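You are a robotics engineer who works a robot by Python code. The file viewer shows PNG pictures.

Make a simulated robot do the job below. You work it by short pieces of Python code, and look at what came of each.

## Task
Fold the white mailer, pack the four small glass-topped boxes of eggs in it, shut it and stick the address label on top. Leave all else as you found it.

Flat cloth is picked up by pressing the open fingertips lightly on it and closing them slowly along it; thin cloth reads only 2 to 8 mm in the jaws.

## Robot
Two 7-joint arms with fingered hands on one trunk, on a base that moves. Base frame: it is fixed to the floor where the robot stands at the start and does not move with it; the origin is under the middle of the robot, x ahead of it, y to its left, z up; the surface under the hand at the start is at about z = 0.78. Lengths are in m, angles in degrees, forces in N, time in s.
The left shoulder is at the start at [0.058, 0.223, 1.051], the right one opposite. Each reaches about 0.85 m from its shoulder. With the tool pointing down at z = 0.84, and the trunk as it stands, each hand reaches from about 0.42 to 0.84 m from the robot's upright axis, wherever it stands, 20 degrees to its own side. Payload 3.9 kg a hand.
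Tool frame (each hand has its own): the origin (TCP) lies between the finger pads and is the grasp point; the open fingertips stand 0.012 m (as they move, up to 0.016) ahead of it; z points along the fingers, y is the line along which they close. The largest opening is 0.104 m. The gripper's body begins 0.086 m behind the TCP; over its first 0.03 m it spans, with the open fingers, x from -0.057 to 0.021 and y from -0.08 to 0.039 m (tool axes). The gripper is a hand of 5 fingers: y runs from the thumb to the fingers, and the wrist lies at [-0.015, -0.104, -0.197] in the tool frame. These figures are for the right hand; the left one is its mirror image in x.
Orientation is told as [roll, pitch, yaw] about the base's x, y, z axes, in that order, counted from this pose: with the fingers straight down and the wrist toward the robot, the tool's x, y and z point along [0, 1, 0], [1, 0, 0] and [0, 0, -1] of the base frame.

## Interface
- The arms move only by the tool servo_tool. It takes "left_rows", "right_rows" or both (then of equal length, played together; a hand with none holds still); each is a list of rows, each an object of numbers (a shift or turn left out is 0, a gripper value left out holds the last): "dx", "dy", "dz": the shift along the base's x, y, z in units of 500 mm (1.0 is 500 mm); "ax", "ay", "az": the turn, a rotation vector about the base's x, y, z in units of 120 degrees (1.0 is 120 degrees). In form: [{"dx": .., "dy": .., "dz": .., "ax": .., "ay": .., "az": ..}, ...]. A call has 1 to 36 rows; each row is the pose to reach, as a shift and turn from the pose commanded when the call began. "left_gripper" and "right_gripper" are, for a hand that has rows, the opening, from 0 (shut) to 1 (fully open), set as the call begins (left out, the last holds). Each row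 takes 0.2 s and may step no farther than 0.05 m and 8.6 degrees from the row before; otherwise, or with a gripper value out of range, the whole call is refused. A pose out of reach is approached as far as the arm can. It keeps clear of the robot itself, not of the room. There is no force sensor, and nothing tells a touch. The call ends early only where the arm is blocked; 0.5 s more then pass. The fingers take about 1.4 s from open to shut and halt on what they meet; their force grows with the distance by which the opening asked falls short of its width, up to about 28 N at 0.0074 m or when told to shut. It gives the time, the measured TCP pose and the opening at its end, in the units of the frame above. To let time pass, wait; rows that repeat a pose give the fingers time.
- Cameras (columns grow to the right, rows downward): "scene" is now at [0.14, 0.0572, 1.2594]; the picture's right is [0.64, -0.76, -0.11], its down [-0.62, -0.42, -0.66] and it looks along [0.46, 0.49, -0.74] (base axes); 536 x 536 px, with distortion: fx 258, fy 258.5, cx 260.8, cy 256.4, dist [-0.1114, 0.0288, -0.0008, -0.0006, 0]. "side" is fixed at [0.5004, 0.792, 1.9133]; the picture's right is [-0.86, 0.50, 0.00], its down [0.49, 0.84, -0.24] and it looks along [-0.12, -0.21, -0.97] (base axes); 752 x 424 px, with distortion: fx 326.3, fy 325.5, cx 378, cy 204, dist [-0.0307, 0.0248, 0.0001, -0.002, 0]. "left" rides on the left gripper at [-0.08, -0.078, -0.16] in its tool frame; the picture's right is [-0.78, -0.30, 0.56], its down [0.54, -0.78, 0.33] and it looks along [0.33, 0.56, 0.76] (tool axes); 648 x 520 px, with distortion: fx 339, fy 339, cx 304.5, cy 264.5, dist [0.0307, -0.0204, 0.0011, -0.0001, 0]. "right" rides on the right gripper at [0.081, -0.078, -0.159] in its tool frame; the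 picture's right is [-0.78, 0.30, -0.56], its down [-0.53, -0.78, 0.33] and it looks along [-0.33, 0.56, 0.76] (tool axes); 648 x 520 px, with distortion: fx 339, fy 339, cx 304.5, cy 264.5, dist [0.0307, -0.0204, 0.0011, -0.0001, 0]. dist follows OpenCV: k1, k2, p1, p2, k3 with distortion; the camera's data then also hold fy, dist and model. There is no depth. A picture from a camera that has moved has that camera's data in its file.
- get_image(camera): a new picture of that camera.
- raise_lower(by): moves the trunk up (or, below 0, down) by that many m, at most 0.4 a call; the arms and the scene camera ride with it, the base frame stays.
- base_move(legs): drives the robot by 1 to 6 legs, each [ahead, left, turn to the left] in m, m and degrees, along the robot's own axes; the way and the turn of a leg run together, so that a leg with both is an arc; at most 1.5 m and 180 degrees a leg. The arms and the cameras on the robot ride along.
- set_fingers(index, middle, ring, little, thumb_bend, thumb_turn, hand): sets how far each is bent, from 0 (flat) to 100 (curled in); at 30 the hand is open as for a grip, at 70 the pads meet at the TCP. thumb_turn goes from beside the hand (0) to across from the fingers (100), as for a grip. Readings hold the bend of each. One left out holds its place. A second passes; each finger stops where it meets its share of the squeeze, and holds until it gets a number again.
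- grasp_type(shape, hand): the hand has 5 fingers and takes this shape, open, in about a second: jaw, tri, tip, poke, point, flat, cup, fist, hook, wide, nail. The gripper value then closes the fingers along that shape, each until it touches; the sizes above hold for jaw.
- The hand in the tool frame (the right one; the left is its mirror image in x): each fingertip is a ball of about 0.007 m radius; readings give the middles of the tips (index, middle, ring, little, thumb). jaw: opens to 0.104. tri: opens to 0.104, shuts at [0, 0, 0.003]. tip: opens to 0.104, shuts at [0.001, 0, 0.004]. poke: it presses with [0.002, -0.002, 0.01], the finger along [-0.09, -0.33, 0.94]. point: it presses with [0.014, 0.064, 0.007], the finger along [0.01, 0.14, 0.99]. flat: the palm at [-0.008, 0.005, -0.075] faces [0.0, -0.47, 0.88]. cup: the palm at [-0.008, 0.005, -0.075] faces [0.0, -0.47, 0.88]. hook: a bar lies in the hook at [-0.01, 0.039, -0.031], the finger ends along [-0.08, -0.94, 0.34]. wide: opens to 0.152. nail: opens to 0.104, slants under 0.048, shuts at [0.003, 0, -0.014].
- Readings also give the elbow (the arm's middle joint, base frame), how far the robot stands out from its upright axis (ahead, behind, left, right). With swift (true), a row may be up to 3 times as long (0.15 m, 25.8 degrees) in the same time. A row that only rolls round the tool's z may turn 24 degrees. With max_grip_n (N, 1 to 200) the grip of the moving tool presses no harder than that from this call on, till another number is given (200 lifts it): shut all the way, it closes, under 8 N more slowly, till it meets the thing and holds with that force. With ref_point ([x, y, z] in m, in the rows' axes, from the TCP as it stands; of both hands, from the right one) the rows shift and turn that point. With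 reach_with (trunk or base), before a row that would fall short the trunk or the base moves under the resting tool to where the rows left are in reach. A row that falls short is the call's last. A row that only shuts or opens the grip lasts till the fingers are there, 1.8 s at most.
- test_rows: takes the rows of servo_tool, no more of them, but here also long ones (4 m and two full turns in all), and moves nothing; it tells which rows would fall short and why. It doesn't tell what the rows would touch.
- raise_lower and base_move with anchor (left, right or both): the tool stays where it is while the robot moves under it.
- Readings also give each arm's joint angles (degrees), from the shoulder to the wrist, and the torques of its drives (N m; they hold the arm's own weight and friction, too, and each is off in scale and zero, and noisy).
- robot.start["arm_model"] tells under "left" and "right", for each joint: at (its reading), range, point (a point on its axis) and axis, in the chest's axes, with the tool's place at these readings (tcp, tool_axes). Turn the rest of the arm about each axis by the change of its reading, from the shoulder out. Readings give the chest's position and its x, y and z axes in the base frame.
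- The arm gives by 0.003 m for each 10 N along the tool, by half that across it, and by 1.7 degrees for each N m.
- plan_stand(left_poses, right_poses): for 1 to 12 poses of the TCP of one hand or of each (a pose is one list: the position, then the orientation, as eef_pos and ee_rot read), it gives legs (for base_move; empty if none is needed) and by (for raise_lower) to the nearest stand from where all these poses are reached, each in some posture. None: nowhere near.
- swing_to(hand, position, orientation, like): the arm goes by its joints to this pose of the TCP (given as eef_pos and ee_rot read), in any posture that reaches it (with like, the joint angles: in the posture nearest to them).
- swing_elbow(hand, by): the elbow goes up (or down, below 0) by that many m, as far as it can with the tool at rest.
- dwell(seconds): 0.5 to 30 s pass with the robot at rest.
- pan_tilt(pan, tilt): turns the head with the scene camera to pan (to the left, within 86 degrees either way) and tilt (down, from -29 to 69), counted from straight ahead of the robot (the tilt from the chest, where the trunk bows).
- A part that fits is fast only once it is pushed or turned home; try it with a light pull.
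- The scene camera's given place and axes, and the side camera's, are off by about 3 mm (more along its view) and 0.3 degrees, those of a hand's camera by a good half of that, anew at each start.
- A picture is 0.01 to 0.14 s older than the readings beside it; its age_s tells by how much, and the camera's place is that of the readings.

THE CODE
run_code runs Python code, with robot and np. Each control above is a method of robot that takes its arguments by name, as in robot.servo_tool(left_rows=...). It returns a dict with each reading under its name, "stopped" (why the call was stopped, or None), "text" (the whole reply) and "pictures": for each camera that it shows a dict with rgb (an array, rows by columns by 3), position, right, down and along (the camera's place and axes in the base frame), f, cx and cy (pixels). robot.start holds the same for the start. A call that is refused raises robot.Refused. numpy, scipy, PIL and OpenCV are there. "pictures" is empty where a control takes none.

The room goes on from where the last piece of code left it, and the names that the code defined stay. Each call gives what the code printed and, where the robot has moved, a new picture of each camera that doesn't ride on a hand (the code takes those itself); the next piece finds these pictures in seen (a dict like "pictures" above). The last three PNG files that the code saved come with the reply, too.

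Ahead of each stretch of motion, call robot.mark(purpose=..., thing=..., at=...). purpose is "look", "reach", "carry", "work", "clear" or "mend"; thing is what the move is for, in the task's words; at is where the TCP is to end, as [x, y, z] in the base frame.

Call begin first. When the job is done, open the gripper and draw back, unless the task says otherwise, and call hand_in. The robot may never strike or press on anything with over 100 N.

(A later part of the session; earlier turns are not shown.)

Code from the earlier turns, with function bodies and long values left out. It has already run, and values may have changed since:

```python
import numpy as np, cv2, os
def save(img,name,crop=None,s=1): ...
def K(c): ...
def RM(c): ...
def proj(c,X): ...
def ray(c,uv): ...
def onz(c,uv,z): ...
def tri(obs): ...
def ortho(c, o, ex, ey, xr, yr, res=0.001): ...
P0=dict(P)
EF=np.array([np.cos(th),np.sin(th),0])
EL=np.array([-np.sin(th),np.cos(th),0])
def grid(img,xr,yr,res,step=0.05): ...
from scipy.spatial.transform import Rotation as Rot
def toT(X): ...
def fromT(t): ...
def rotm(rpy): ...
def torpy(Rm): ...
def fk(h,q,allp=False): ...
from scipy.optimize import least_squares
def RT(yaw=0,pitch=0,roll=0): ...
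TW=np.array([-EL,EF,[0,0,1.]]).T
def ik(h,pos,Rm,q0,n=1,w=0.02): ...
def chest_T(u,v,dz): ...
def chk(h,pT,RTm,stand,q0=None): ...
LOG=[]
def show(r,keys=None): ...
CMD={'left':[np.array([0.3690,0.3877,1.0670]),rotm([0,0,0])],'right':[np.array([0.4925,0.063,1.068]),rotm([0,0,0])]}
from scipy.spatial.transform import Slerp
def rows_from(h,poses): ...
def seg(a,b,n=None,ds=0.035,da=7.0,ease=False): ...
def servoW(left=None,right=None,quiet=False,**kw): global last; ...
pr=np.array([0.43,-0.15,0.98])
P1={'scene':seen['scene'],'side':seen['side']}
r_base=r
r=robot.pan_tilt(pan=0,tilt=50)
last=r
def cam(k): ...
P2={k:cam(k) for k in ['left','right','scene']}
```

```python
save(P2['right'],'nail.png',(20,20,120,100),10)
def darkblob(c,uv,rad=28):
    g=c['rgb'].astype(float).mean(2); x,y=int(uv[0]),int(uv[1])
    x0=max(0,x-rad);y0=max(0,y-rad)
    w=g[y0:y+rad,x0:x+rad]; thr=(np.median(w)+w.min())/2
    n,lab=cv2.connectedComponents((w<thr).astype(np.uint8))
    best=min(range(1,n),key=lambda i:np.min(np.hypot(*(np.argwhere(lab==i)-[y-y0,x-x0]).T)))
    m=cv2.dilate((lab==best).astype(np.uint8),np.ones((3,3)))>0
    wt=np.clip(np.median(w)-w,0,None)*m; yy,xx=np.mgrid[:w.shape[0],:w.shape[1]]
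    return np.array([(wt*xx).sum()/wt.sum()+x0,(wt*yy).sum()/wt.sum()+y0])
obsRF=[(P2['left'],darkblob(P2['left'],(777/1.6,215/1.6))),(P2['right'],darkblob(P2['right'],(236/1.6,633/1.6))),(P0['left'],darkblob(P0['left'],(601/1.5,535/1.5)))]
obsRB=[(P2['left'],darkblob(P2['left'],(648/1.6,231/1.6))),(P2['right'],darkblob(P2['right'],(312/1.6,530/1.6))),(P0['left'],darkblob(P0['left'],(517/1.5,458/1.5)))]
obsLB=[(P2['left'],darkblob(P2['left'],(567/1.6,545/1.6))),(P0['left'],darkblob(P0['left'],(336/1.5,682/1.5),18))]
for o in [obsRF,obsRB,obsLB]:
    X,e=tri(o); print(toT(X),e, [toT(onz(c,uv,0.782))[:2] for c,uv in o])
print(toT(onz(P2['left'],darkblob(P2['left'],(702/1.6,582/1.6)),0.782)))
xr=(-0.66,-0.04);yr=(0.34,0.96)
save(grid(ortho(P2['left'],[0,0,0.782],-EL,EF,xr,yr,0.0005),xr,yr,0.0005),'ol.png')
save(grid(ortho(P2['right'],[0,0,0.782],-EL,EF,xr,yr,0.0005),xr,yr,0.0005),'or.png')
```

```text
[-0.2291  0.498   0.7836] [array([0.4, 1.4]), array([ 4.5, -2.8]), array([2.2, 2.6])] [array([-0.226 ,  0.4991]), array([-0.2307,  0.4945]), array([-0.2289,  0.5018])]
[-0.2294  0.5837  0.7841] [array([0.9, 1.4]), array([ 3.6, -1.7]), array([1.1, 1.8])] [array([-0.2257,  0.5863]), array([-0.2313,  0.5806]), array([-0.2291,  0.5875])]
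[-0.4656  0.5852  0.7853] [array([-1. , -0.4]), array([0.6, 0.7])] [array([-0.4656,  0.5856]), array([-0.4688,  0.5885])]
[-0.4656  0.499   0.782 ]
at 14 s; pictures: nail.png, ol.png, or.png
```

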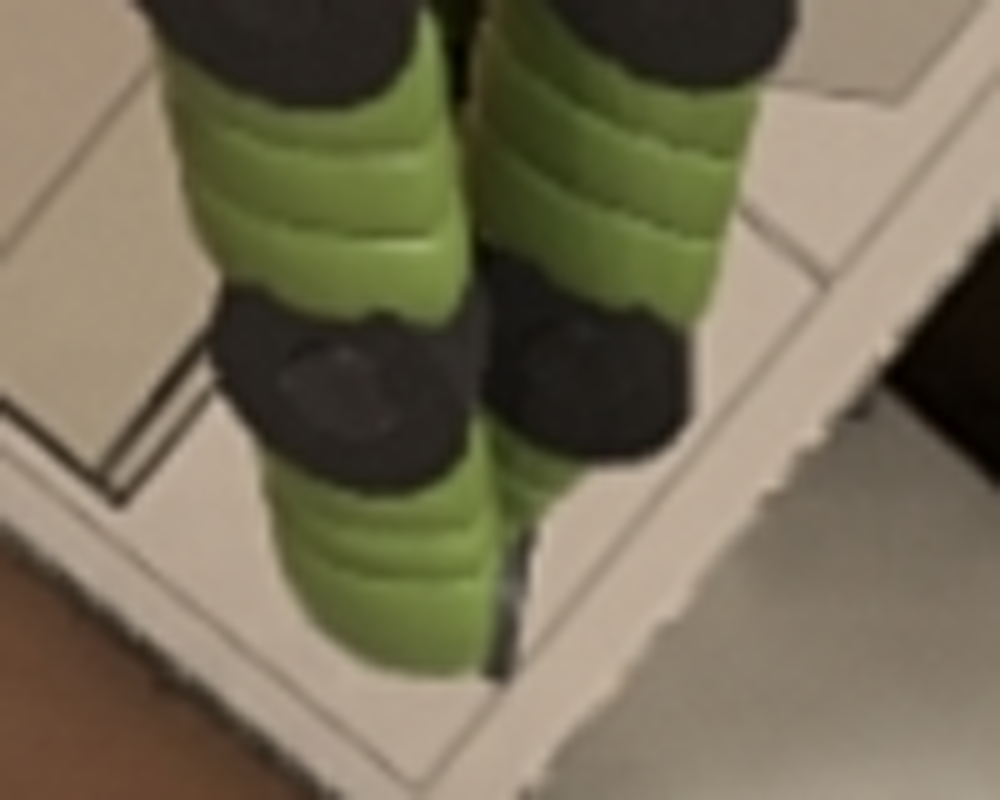

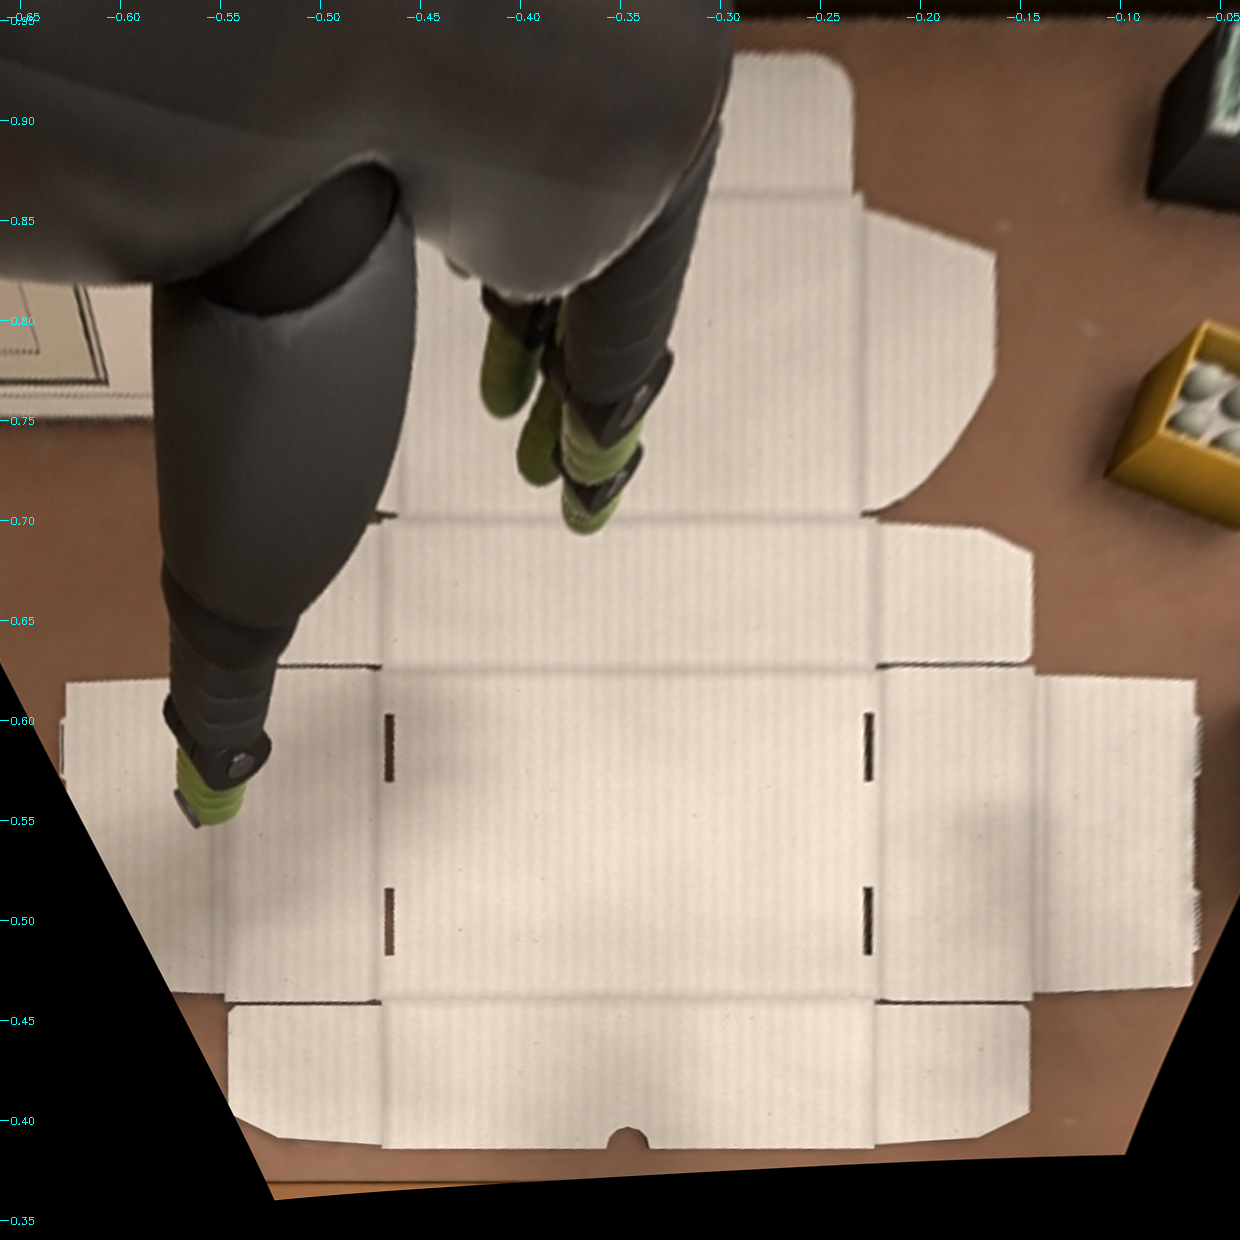

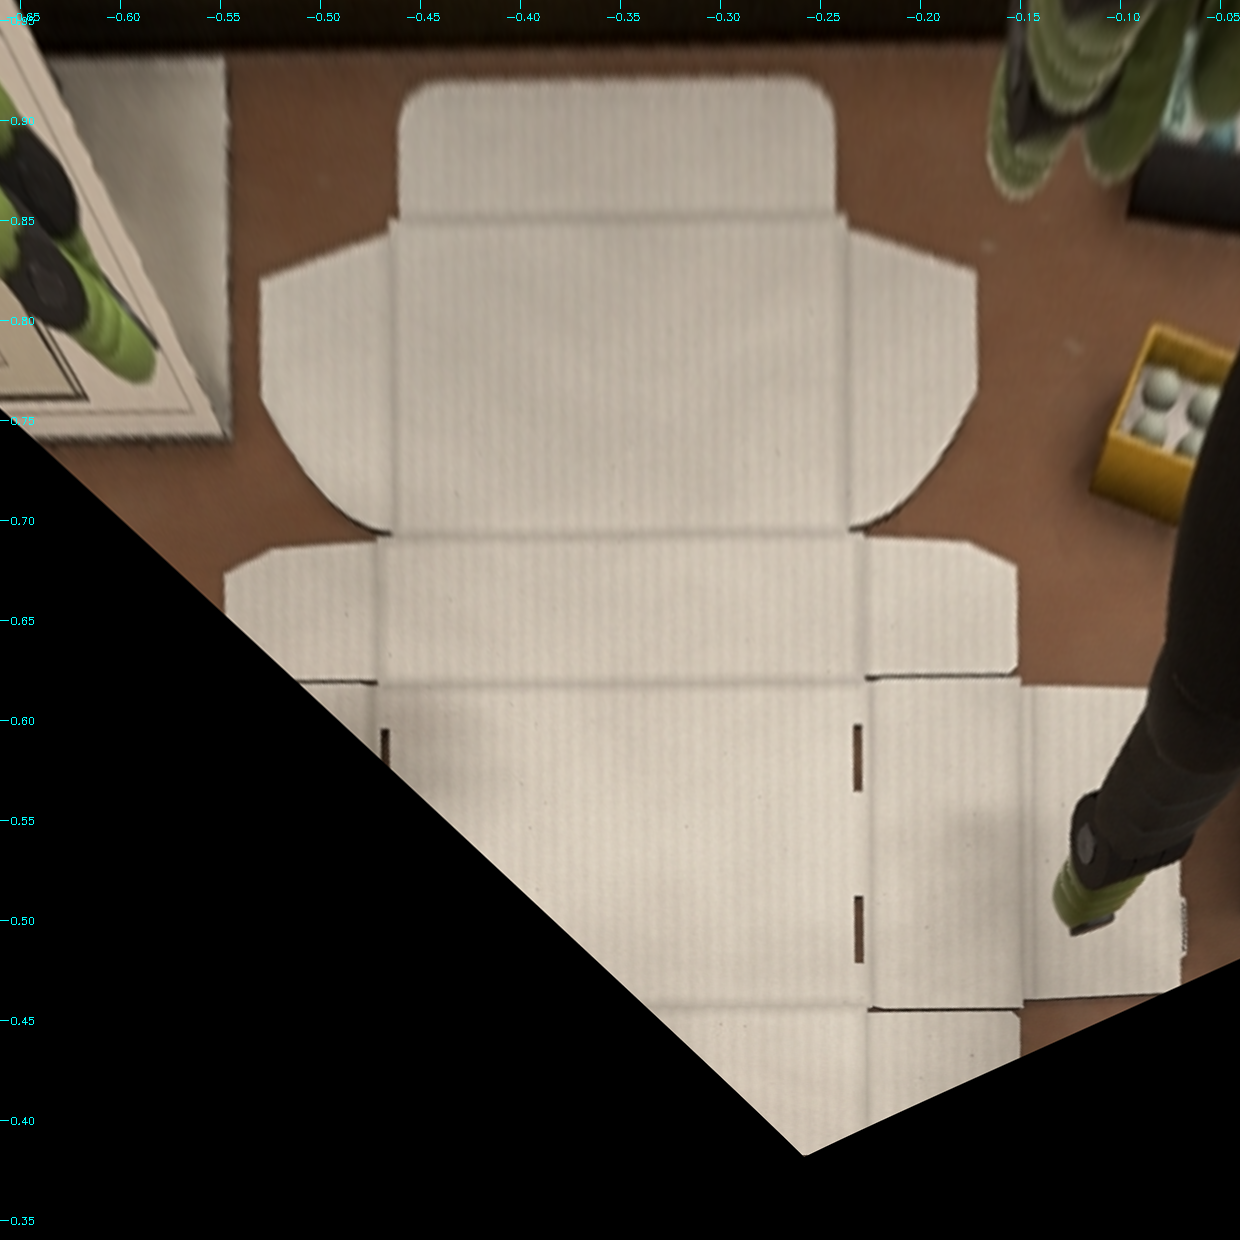

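```python
def rd(r,h): return np.array(r[h+'_eef_pos']),rotm(r[h+'_ee_rot'])
CAMT={'left':np.array([-0.08,-0.078,-0.16]),'right':np.array([0.081,-0.078,-0.159])}
CMD['left']=[(rd(r_base,'left')[0]+rd(last,'left')[0]+P2['left']['position']-rotm([0,0,-27.7])@CAMT['left'])/3,rotm([0,0,-27.7])]
CMD['right']=[(rd(r_base,'right')[0]+rd(last,'right')[0]+P2['right']['position']-rotm([0,-20,32.3])@CAMT['right'])/3,rotm([0,-20,32.3])]
CMD['left'][0][2]=0.9505; CMD['right'][0][2]=0.9798
def W(pT,RTm,pt=(0,0,0)):
    "world pose that puts tool point pt at table-frame point pT"
    return (TW@(np.asarray(pT,float)-RTm@np.asarray(pt,float)),TW@RTm)
def cur(h,pt=(0,0,0)): return TW.T@(CMD[h][0]+CMD[h][1]@np.asarray(pt,float))
def curR(h): return TW.T@CMD[h][1]
# ---- blank model (table frame) ----
BOX=dict(u=-0.347,v=0.5425,z=0.783,yaw=0.0)
ANG=dict(F=0,B=0,FR=0,FL=0,BR=0,BL=0,SR=0,SL=0,PR=0,PL=0,IR=0,IL=0,LID=0,DR=0,DL=0,TK=0)
def hing(p,a,deg):
    Rm=Rot.from_rotvec(np.array(a,float)*np.radians(deg)).as_matrix(); E=np.eye(4);E[:3,:3]=Rm;E[:3,3]=np.array(p)-Rm@np.array(p); return E
HX,HY,HF,HB=0.1242,0.0815,0.075,0.0755
def panels(A=None,B=None):
    A=A or ANG; B=B or BOX
    T0=np.eye(4);T0[:3,:3]=Rot.from_euler('z',B['yaw'],degrees=True).as_matrix()@Rot.from_euler('xy',[B.get('rx',0),B.get('ry',0)],degrees=True).as_matrix();T0[:3,3]=[B['u'],B['v'],B['z']]
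    out={}
    def add(n,T,poly): out[n]=(T,np.array([[x,y,0] for x,y in poly]))
    add('base',T0,[(-HX,-HY),(HX,-HY),(HX,HY),(-HX,HY)])
    TF=T0@hing([0,-HY,0],[-1,0,0],A['F']); TB=T0@hing([0,HY,0],[1,0,0],A['B'])
    ex=0.1225
    add('F',TF,[(-ex,-HY),(-ex,-HY-HF),(-0.01,-HY-HF),(-0.007,-HY-HF+0.007),(0,-HY-HF+0.01),(0.007,-HY-HF+0.007),(0.01,-HY-HF),(ex,-HY-HF),(ex,-HY)])
    add('B',TB,[(-ex,HY),(ex,HY),(ex,HY+HB),(-ex,HY+HB)])
    yl=HY+HB; LL=0.160; lx=0.1142
    TL=TB@hing([0,yl,0],[1,0,0],A['LID']); add('LID',TL,[(-lx,yl),(lx,yl),(lx,yl+LL),(-lx,yl+LL)])
    add('TK',TL@hing([0,yl+LL,0],[1,0,0],A['TK']),[(-0.11,yl+LL),(0.11,yl+LL),(0.11,yl+LL+0.052),(0.105,yl+LL+0.065),(0.092,yl+LL+0.07),(-0.092,yl+LL+0.07),(-0.105,yl+LL+0.065),(-0.11,yl+LL+0.052)])
    for s,n in [(1,'R'),(-1,'L')]:
        ear=[(ex,0.0035),(0.196,0.0035),(0.1995,0.007),(0.1995,0.057),(0.175,0.0695),(ex,0.073)]
        add('F'+n,TF@hing([s*ex,0,0],[0,-s,0],A['F'+n]),[(s*x,-HY-y) for x,y in ear])
        add('B'+n,TB@hing([s*ex,0,0],[0,-s,0],A['B'+n]),[(s*x,HY+y) for x,y in ear])
        TS=T0@hing([s*HX,0,0],[0,-s,0],A['S'+n]); add('S'+n,TS,[(s*HX,-0.0828),(s*0.2017,-0.0828),(s*0.2017,0.0828),(s*HX,0.0828)])
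        TP=TS@hing([s*0.2017,0,0],[0,-s,0],A['P'+n]); add('P'+n,TP,[(s*0.2017,-0.079),(s*0.2075,-0.079),(s*0.2075,0.079),(s*0.2017,0.079)])
        TI=TP@hing([s*0.2075,0,0],[0,-s,0],A['I'+n]); e=0.2815
        add('I'+n,TI,[(s*x,y) for x,y in [(0.2075,-0.079),(e,-0.0765),(e,-0.059),(e+.0033,-0.057),(e+.0033,-0.029),(e,-0.027),(e,0.027),(e+.0033,0.029),(e+.0033,0.057),(e,0.059),(e,0.0765),(0.2075,0.079)]])
        add('D'+n,TL@hing([s*lx,0,0],[0,-s,0],A['D'+n]),[(s*x,yl+y) for x,y in [(lx,0.002),(0.125,0.003),(0.138,0.010),(0.152,0.023),(0.166,0.043),(0.18,0.068),(0.18,0.130),(lx,0.152)]])
        for k,t in [(1,'b'),(-1,'f')]: add('slot'+n+t,T0,[(s*0.117,k*0.0266),(s*0.1215,k*0.0266),(s*0.1215,k*0.0598),(s*0.117,k*0.0598)])
    return out
def ppt(n,xy,A=None,B=None,off=0):
    T=panels(A,B)[n][0]; return T[:3,:3]@np.array([xy[0],xy[1],off])+T[:3,3]
def overlay(c,s=2,A=None,B=None,pts=None,crop=None,names=None):
    img=cv2.resize(c['rgb'],None,fx=s,fy=s,interpolation=cv2.INTER_CUBIC)
    for n,(T,poly) in panels(A,B).items():
        if names is not None and n not in names: continue
        Pw=(poly@T[:3,:3].T+T[:3,3])@TW.T
        for i in range(len(Pw)):
            q=proj(c,np.linspace(Pw[i],Pw[(i+1)%len(Pw)],12))
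            for a,b in zip(q[:-1],q[1:]):
                if a[0]>-900 and b[0]>-900: cv2.line(img,tuple((((a+0.5)*s-0.5)*16).astype(int).tolist()),tuple((((b+0.5)*s-0.5)*16).astype(int).tolist()),(255,0,0),1,cv2.LINE_AA,4)
    for p in (pts if pts is not None else []):
        q=(proj(c,TW@np.array(p))+0.5)*s-0.5; cv2.circle(img,tuple(np.round(q).astype(int).tolist()),3,(0,255,255),-1)
    if crop: img=img[int(crop[1]*s):int(crop[3]*s),int(crop[0]*s):int(crop[2]*s)]
    return img
NT=np.array([0,-0.068,0.009])   # thumb nail's lower edge, jaw open
def bx(X,Y,Z=0,B=None):
    B=B or BOX; return np.array([B['u'],B['v'],B['z']])+Rot.from_euler('z',B['yaw'],degrees=True).apply([X,Y,Z])
def test(left=None,right=None):
    a={k+'_rows':rows_from(k,v) for k,v in (('left',left),('right',right)) if v}
    t=robot.test_rows(**a); print(t['text'][:600])
pl=W(bx(-0.04,0.01,0.02),RT(-90)); Rs=RT(10,50)
pr=W(bx(0.07,-0.166,0.006),Rs,NT)
test(left=seg(CMD['left'],pl,10),right=seg(CMD['right'],pr,10))
arc=[W(bx(0.07,-HY-0.072*np.cos(t),0.072*np.sin(t)),Rs,NT) for t in np.radians(np.arange(0,131,10))]
test(right=seg(CMD['right'],pr,10)+arc)
save(overlay(P2['left']),'l.png'); save(overlay(P2['right']),'r.png')
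```

```text
every row is in reach
left fingertips at the last pose, as now bent (base frame): [[0.387, 0.507, 0.801], [0.403, 0.513, 0.8], [0.419, 0.518, 0.804], [0.432, 0.526, 0.823], [0.349, 0.618, 0.802]]
right fingertips at the last pose, as now bent (base frame): [[0.309, 0.441, 0.89], [0.319, 0.428, 0.89], [0.326, 0.412, 0.893], [0.319, 0.39, 0.903], [0.247, 0.396, 0.801]]
every row is in reach
right fingertips at the last pose, as now bent (base frame): [[0.43, 0.489, 0.939], [0.44, 0.476, 0.939], [0.447, 0.46, 0.943], [0.441, 0.438, 0.952], [0.369, 0.444, 0.85]]
at 14 s; pictures: scene, side, l.png, r.png
```

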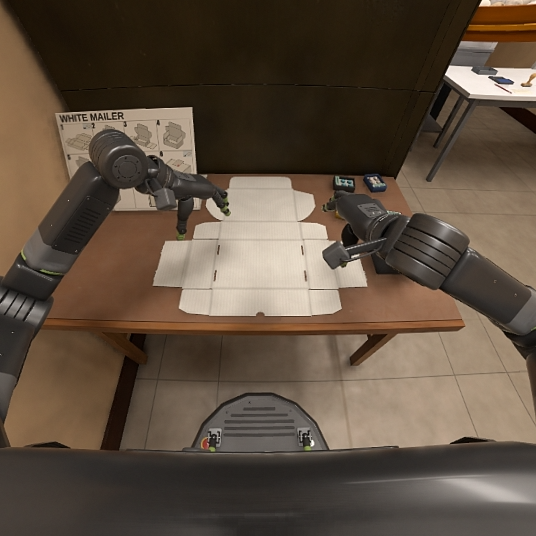

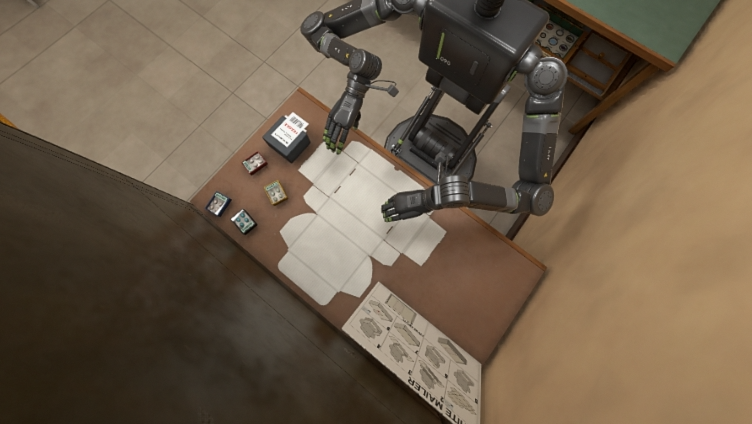

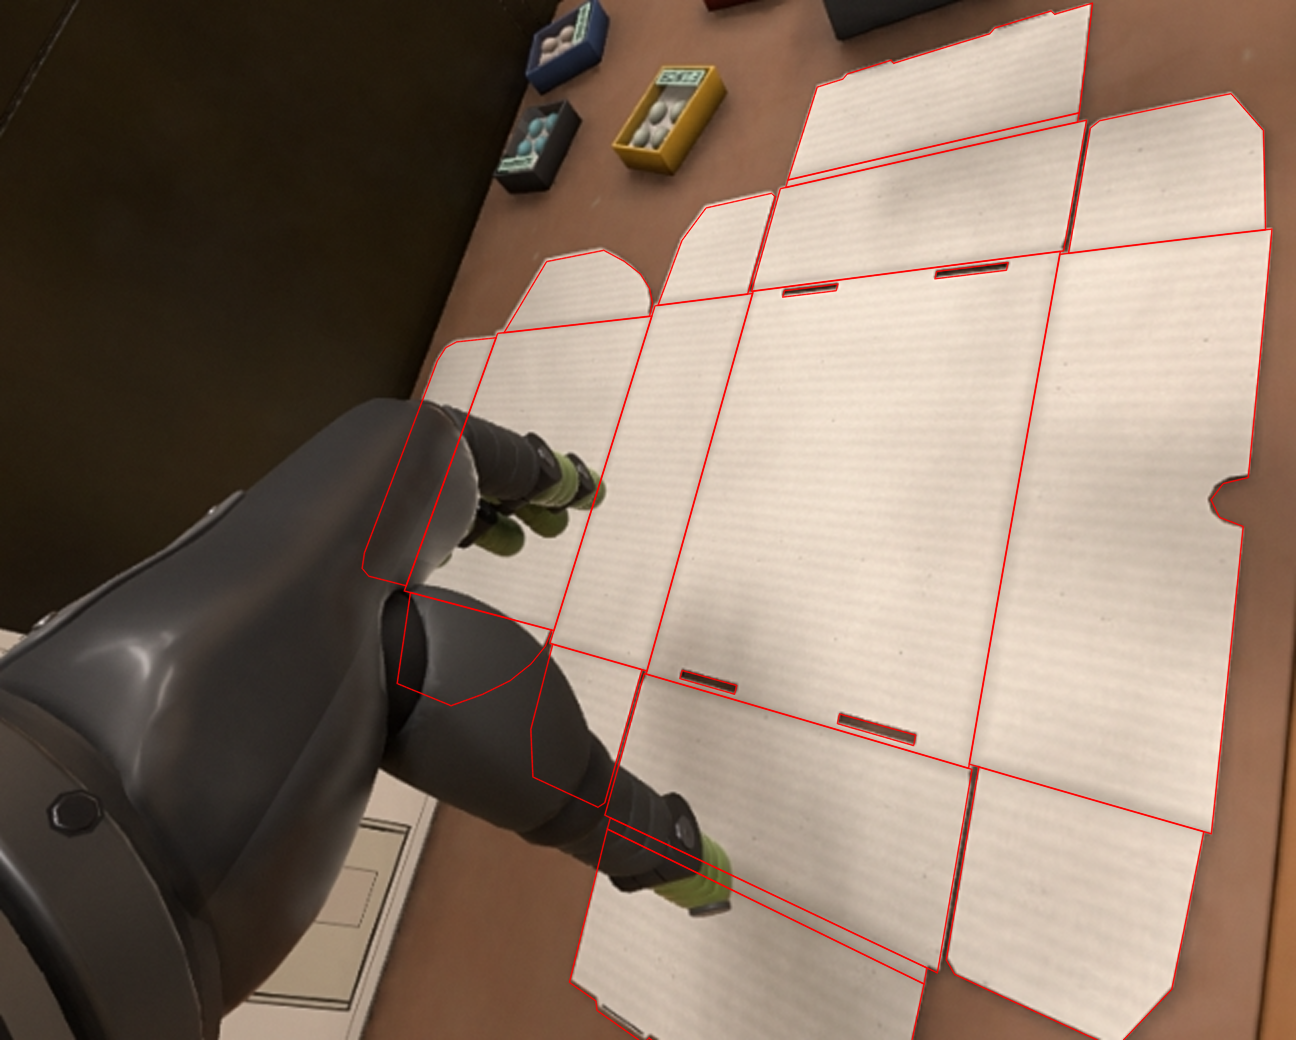

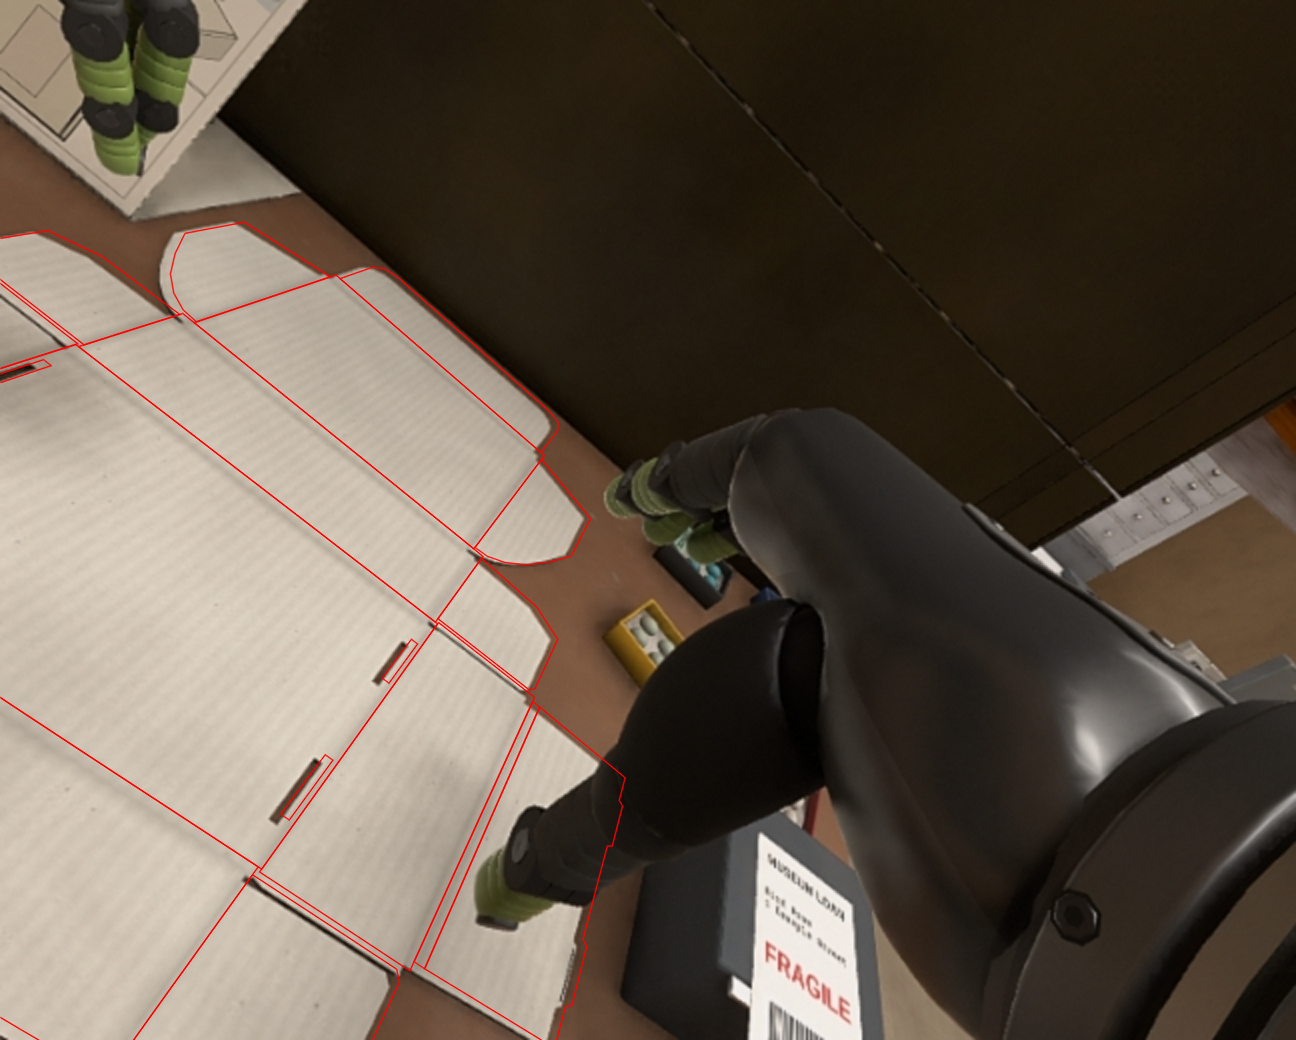

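```python
ERR={'left':[],'right':[]}
def note_err(r,hs=('left','right')):
    for h in hs: ERR[h].append((np.array(r[h+'_eef_pos'])-CMD[h][0])@TW*1000)
robot.mark(purpose='reach',thing='white mailer: front wall',at=pr[0].tolist())
pl=W(bx(-0.04,0.01,0.019),RT(-90)); pr=W(bx(0.07,-0.166,0.008),Rs,NT)
r=servoW(left=seg(CMD['left'],pl,10),right=seg(CMD['right'],pr,10)); note_err(r); show(r,['left_elbow','right_elbow'])
P3={k:cam(k) for k in ['left','right']}
save(overlay(P3['left'],pts=[cur('right',NT)]),'l.png'); save(overlay(P3['right'],pts=[cur('right',NT)]),'r.png')
```

```text
left err [-1.6683 -1.5306  0.5   ] rot [ 0.4001 -0.0997  0.1003] w 0.1038 q [53.7, 17.6, -49.0, 71.3, 75.9, -76.6, -55.7]
right err [-1.0923 -1.2312 -0.0761] rot [-0.2304  0.1558  0.1295] w 0.1037 q [12.3, 37.5, -70.3, 127.7, -63.7, -65.9, 84.1]
t 17.3 stopped None
  left T [-0.3887  0.551   0.8025] rot [0.4, -0.1, -68.3] w 0.1038 q [53.7, 17.6, -49.0, 71.3, 75.9, -76.6, -55.7] tau [15.59, 0.0, 5.29, 4.94, 0.65, 0.42, 0.03]
  right T [-0.2845  0.4115  0.8488] rot [0.3, -49.8, 31.5] w 0.1037 q [12.3, 37.5, -70.3, 127.7, -63.7, -65.9, 84.1] tau [7.16, 1.77, 3.88, 4.39, -1.06, 0.07, -0.01]
  left_elbow [0.0486, 0.7241, 0.9681]
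  right_elbow [0.1322, -0.0141, 0.894]
at 17 s; pictures: scene, side, l.png, r.png
```

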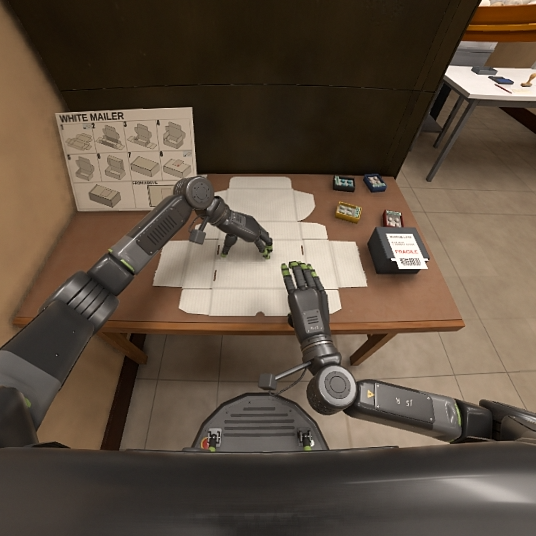

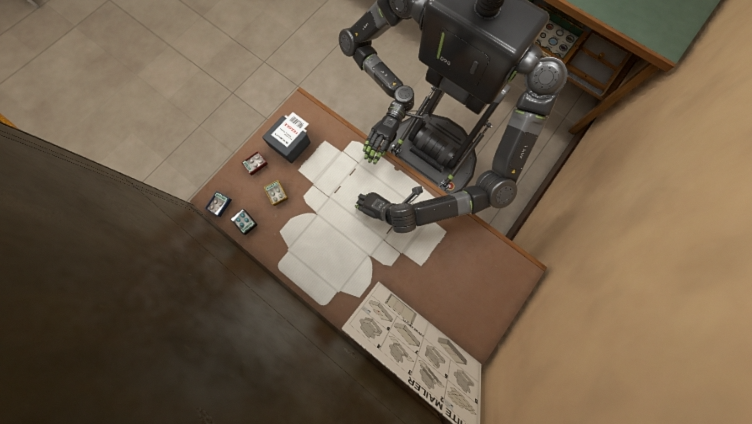

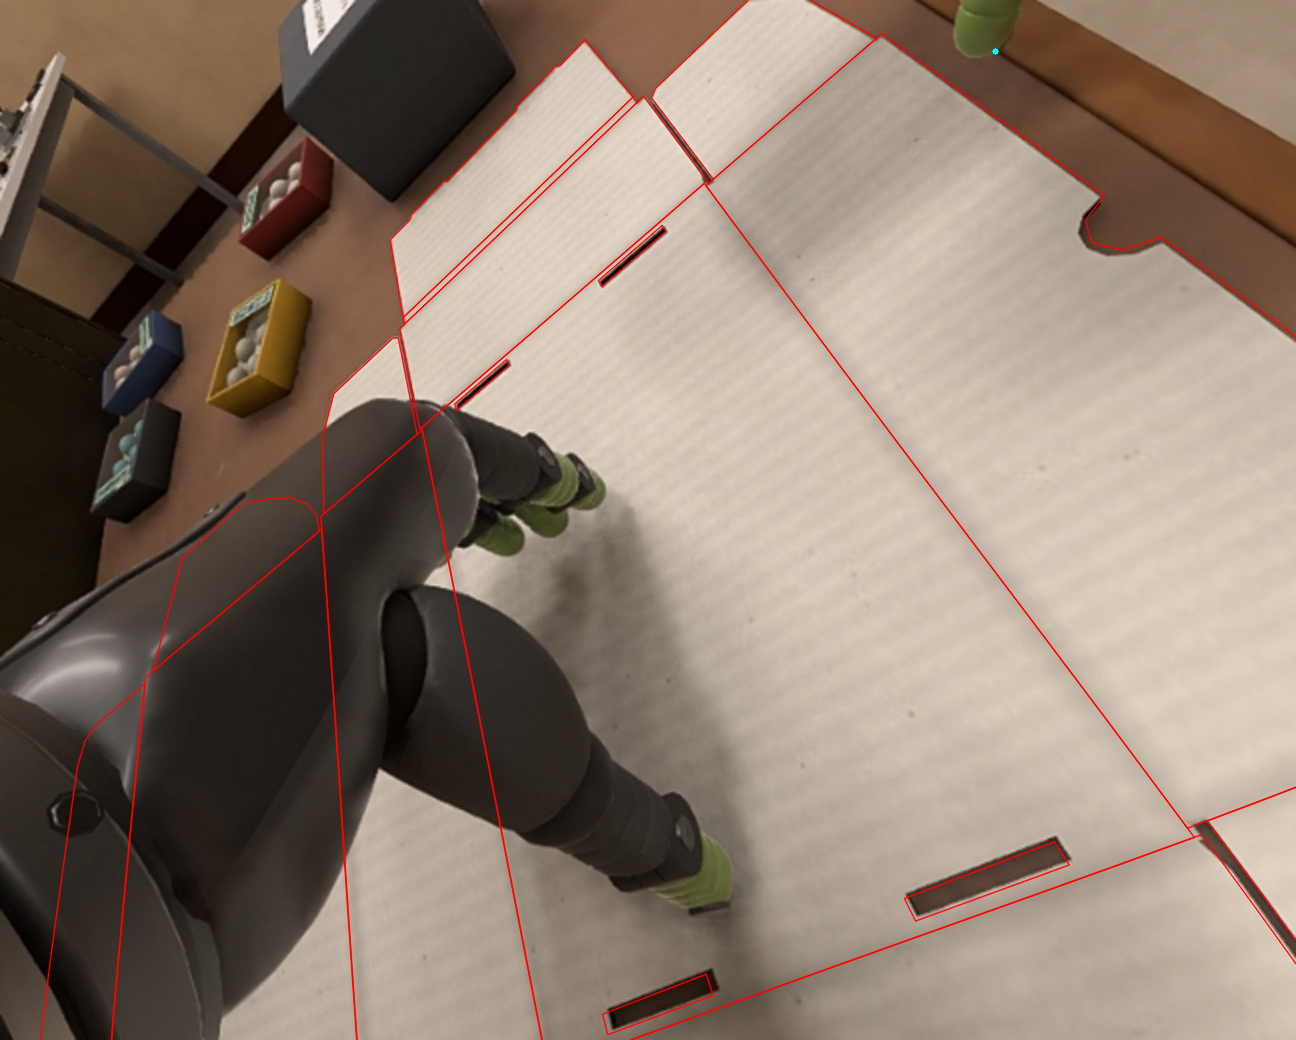

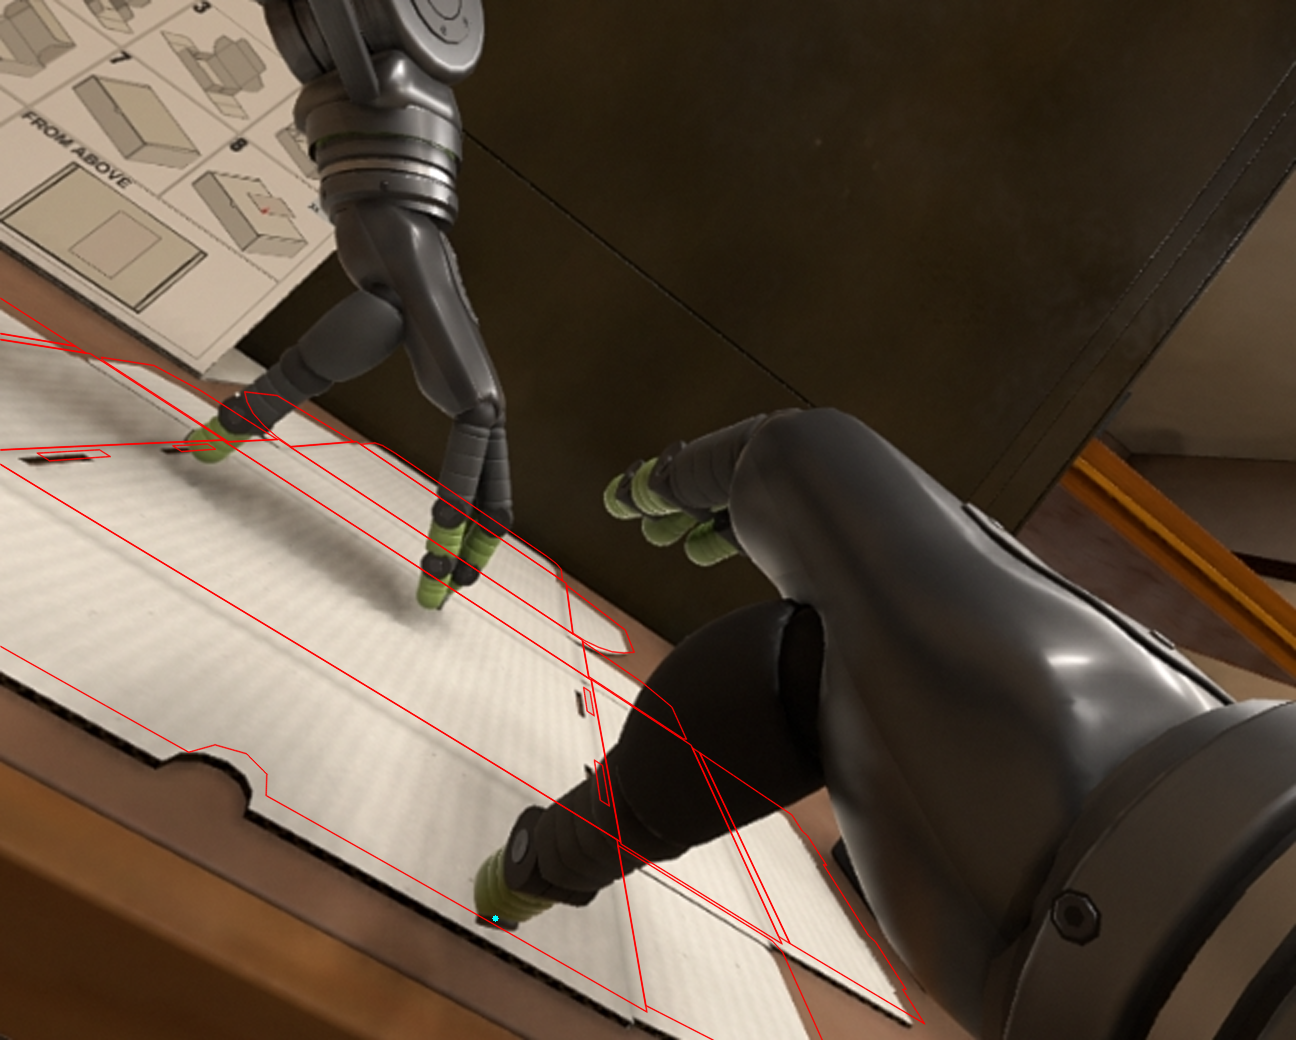

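```python
from scipy.ndimage import map_coordinates
def adj(c,d):
    "camera corrected by shift d[:3] (m, camera axes) and turn d[3:] (rad, camera axes)"
    M=RM(c); U,_,Vt=np.linalg.svd(M); M=U@Vt
    c2=dict(c); c2['position']=c['position']+M.T@d[:3]
    M2=Rot.from_rotvec(d[3:]).as_matrix().T@M
    c2['right'],c2['down'],c2['along']=M2; return c2
# outer edges of flat blank: (panel, index of edge)
def flat_edges():
    pn=panels(ANG,dict(u=0,v=0,z=0,yaw=0)); E=[]
    sel={'F':[1,6],'FR':[2,3,4],'FL':[2,3,4],'BR':[2,3,4],'BL':[2,3,4],'IR':[0,1,5,9,10],'IL':[0,1,5,9,10],'DR':[5,6],'DL':[5,6],'TK':[1,4,7],'slotRf':[0,1,2,3],'slotRb':[0,1,2,3],'slotLf':[0,1,2,3],'slotLb':[0,1,2,3]}
    for n,ii in sel.items():
        poly=pn[n][1]; cen=poly.mean(0)
        for i in ii:
            a,b=poly[i],poly[(i+1)%len(poly)]; Ln=np.linalg.norm(b-a); t=(b-a)/Ln; nn=np.array([t[1],-t[0],0])
            if nn@((a+b)/2-cen)<0: nn=-nn
            if n.startswith('slot'): nn=-nn
            k=max(1,int(Ln/0.008))
            for j in range(k): E.append((a+(b-a)*(j+1)/(k+1),nn,t))
    return [np.array(x) for x in zip(*E)]
FE,FN,FT=flat_edges()
def model_w(Pm,b):
    return ((Pm*b[4])@Rot.from_euler('z',b[3]).as_matrix().T+b[:3])@TW.T
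def find_edges(c,b,rng):
    g=c['rgb'].astype(float)[...,2]
    q=proj(c,model_w(FE,b)); qt=proj(c,model_w(FE+FT*1e-3,b))-q; qn=proj(c,model_w(FE+FN*1e-3,b))-q
    out=[]
    for i in range(len(q)):
        if not(8<q[i,0]<g.shape[1]-8 and 8<q[i,1]<g.shape[0]-8): continue
        n=np.array([qt[i,1],-qt[i,0]]);n/=np.linalg.norm(n)+1e-9
        if n@qn[i]<0:n=-n
        s=np.arange(-rng-2,rng+2.01,0.25); pr_=map_coordinates(g,[q[i,1]+s*n[1],q[i,0]+s*n[0]],order=1,mode='nearest')
        d=pr_[:-8]-pr_[8:]; j=np.argmax(d)
        if d[j]<45 or pr_[j]<120 or j in(0,len(d)-1): continue
        lo=max(0,j-4);hi=min(len(d),j+5); w=np.clip(d[lo:hi]-0.6*d[j],0,None); sj=(s[4:-4][lo:hi]*w).sum()/w.sum()
        out.append((i,q[i]+sj*n,n))
    return [np.array(x) for x in zip(*out)] if out else None
imgs=[('left',P0['left'],0),('left',P2['left'],1),('left',P3['left'],1),('right',P2['right'],1),('right',P3['right'],1),('scene',P0['scene'],0),('scene',P1['scene'],1),('scene',P2['scene'],1),('side',P0['side'],2)]
cams=['left','right','scene','side']
b0=np.array([BOX['u'],BOX['v'],BOX['z'],0,1.0])
def unpack(x):
    b=b0+x[:5]*[1e-3,1e-3,1e-3,1e-3,1e-3]; sc=np.r_[[1e-3]*3,[np.radians(0.1)]*3]
    mo={k:x[5+6*i:11+6*i]*sc for i,k in enumerate(cams)}
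    pi=[x[29+6*i:35+6*i]*sc for i in range(len(imgs))]
    return b,mo,pi
x=np.zeros(29+6*len(imgs))
# rough start for the right camera from hand-picked points
man=[(P3['right'],(58/2,458/2),(-0.1193,-0.0432)),(P3['right'],(581/2,702/2),(0.1193,0.0432)),(P3['right'],(156/2,765/2),(-0.01,-0.1565)),(P3['right'],(246/2,812/2),(0.01,-0.1565)),(P3['right'],(633/2,1018/2),(0.1225,-0.1565)),(P2['right'],tuple(obsRF[1][1]),(0.1193,-0.0432)),(P2['right'],tuple(obsRB[1][1]),(0.1193,0.0432))]
sc=np.r_[[1e-3]*3,[np.radians(0.1)]*3]
f=lambda d:np.r_[np.concatenate([proj(adj(c,d*sc),TW@bx(*m))-uv for c,uv,m in man]),d/3]
x[11:17]=least_squares(f,np.zeros(6)).x; print(x[11:17])
for rng in [6,4,2.5,2]:
    b,mo,pi=unpack(x)
    ed=[find_edges(adj(c,mo[k]+pi[i]),b,rng) for i,(k,c,g) in enumerate(imgs)]
    def f(x):
        b,mo,pi=unpack(x); res=[]
        for i,(k,c,g) in enumerate(imgs):
            idx,q,n=ed[i]; e=((proj(adj(c,mo[k]+pi[i]),model_w(FE[idx],b))-q)*n).sum(1)
            res.append(np.sign(e)*np.sqrt(2*(np.sqrt(1+(e/0.7)**2)-1))*0.5)
        res.append(x[5:17]/np.tile([2,2,2,2,2,2],2)); res.append(x[17:29]/np.tile([3,3,5,3,3,3],2))
        for i,(k,c,g) in enumerate(imgs): res.append(x[29+6*i:35+6*i]/(np.array([1,1,1,1.2,1.2,1.2])*(1.6 if g==0 else 0.1 if g==2 else 1)))
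        return np.concatenate(res)
    s=least_squares(f,x); x=s.x
    print(rng,[len(e[0]) for e in ed],s.cost,unpack(x)[0])
b,mo,pi=unpack(x); cov=np.linalg.inv(s.jac.T@s.jac); print('sd',np.sqrt(np.diag(cov))[:5])
for k in cams: print(k,mo[k]/sc)
for p in pi: print(p/sc)
```

```text
[ 3.9415 -2.2519  2.6667 -2.6135  1.4728  3.2064]
6 [136, 172, 92, 129, 134, 218, 224, 225, 236] 74.30541310135108 [-0.3482  0.5417  0.7812  0.0039  1.0018]
4 [132, 174, 92, 130, 134, 227, 228, 230, 234] 41.7760909813511 [-0.3481  0.5417  0.7812  0.0039  1.002 ]
2.5 [130, 174, 92, 130, 132, 226, 228, 227, 234] 32.9734446483584 [-0.3481  0.5417  0.7811  0.0039  1.002 ]
2 [129, 174, 92, 130, 132, 226, 228, 227, 234] 31.958659836119754 [-0.3481  0.5417  0.7811  0.0039  1.002 ]
sd [1.0745 1.0707 1.4968 1.9469 2.8511]
left [ 0.247   0.5753 -0.5719 -2.0239  1.691  -0.9613]
right [ 2.1756 -0.5229  0.6185 -0.386   0.8946  1.0697]
scene [-0.0938  3.6135  5.4833 -1.8448  4.3231  1.0504]
side [ 0.163  -0.1097 -2.0983 -0.1947  0.1205 -2.2998]
[ 0.3524  0.0484 -0.4897  0.0194  1.0829 -0.6838]
[-0.2497  0.2665  0.8046 -0.9273 -0.0511 -0.0053]
[ 0.1738 -0.1416 -0.7562  0.1911  0.2368 -0.0736]
[ 0.3887 -0.0479  0.1991 -0.0905  0.4053  0.4349]
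[ 0.1552 -0.0829 -0.0445 -0.0485 -0.0833 -0.0498]
[ 0.0963  0.0797  0.4202 -0.4845  0.8557 -0.2289]
[-0.1472  0.1818 -0.0439  0.2639  0.1369  0.0328]
[ 0.0992  0.1886  0.0991 -0.3698  0.2205  0.2247]
[ 0.0002 -0.0001 -0.0008 -0.0003  0.0002 -0.0037]
at 17 s; pictures: none, as the robot has not moved
```

```python
MO=mo
def cam(k): return adj(robot.get_image(camera=k)['pictures'][k],MO[k])
BOX.update(u=-0.3481,v=0.5417,z=0.7814,yaw=0.22)
for h in CMD: CMD[h][0]=CMD[h][0]+TW@np.array([-0.0008,-0.0008,0.0002])
def rect(c,name):
    o=np.array([-0.5489-0.42,0.75,0.78]); ey=np.array([0,0.8948-0.75,1.0561-0.78]); Ls=np.linalg.norm(ey)
    return ortho(c,TW@o,-EL,TW@ey/Ls,(-0.02,0.44),(-0.02,0.33),0.0005)
save(np.hstack([rect(adj(P3['right'],MO['right']),0),rect(adj(seen['scene'],MO['scene']),0)]),'sheet.png')
tau0={h:np.array(last[h+'_joint torques']) for h in CMD}
def force(h,r,t0):
    "force ON the tool (table frame) from the change of drive torques"
    q=r[h+'_joint angles']; pos,Rm,pts,axs=fk(h,q,True); cR=np.array(r['chest axes']).T
    J=np.cross(axs,pos-pts); dt=np.array(r[h+'_joint torques'])-t0
    w=1/np.array([1,1,1,1,0.5,0.5,0.5])
    F=np.linalg.lstsq(J*w[:,None],-dt*w,rcond=None)[0]
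    return TW.T@cR@F
robot.mark(purpose='reach',thing='white mailer: front wall',at=W(bx(0.07,-0.164,-0.003),Rs,NT)[0].tolist())
pl=W(bx(-0.04,0.01,0.008),RT(-90)); pr=W(bx(0.07,-0.164,-0.003),Rs,NT)
r=servoW(left=seg(CMD['left'],pl,3),right=seg(CMD['right'],pr,3))
for h in CMD: print(h,force(h,r,tau0[h]),r[h+'_joint torques'],r[h+'_fingertips'],r[h+'_bend'])
P4={k:cam(k) for k in ['left','right']}
save(overlay(P4['left'],6,pts=[cur('right',NT)],crop=(420,0,600,140)),'l.png'); save(overlay(P4['right'],6,pts=[cur('right',NT)],crop=(160,380,340,520)),'r.png')
```

```text
left err [1.1009 0.283  3.8   ] rot [ 0.5003 -0.3996  0.1017] w 0.103 q [52.9, 17.2, -49.0, 70.1, 75.9, -75.5, -57.1]
right err [ 1.3197 -0.2431  0.8239] rot [-0.2304  0.1558  0.1295] w 0.1037 q [12.0, 37.4, -70.2, 125.3, -65.0, -64.9, 86.4]
left [-0.5398 -0.4831  4.5228] [13.57, 0.17, 4.15, 3.86, 0.22, 0.3, -0.05] [[-0.006, 0.0583, 0.003], [0.0111, 0.0594, 0.004], [0.0275, 0.0597, 0.0002], [0.043, 0.0573, -0.0194], [-0.0006, -0.0591, 0.0028]] [30.0, 30.0, 30.0, 30.0, 30.0, 97.0]
right [ 0.3929 -1.8534  0.5097] [7.73, 1.96, 4.22, 4.2, -0.95, 0.1, -0.05] [[0.0064, 0.0583, 0.0026], [-0.0111, 0.0593, 0.0044], [-0.0284, 0.0606, 0.0004], [-0.0435, 0.057, -0.019], [0.0002, -0.0599, 0.0022]] [30.0, 30.0, 30.0, 30.0, 30.0, 97.0]
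at 18 s; pictures: scene, side, sheet.png, l.png, r.png
```

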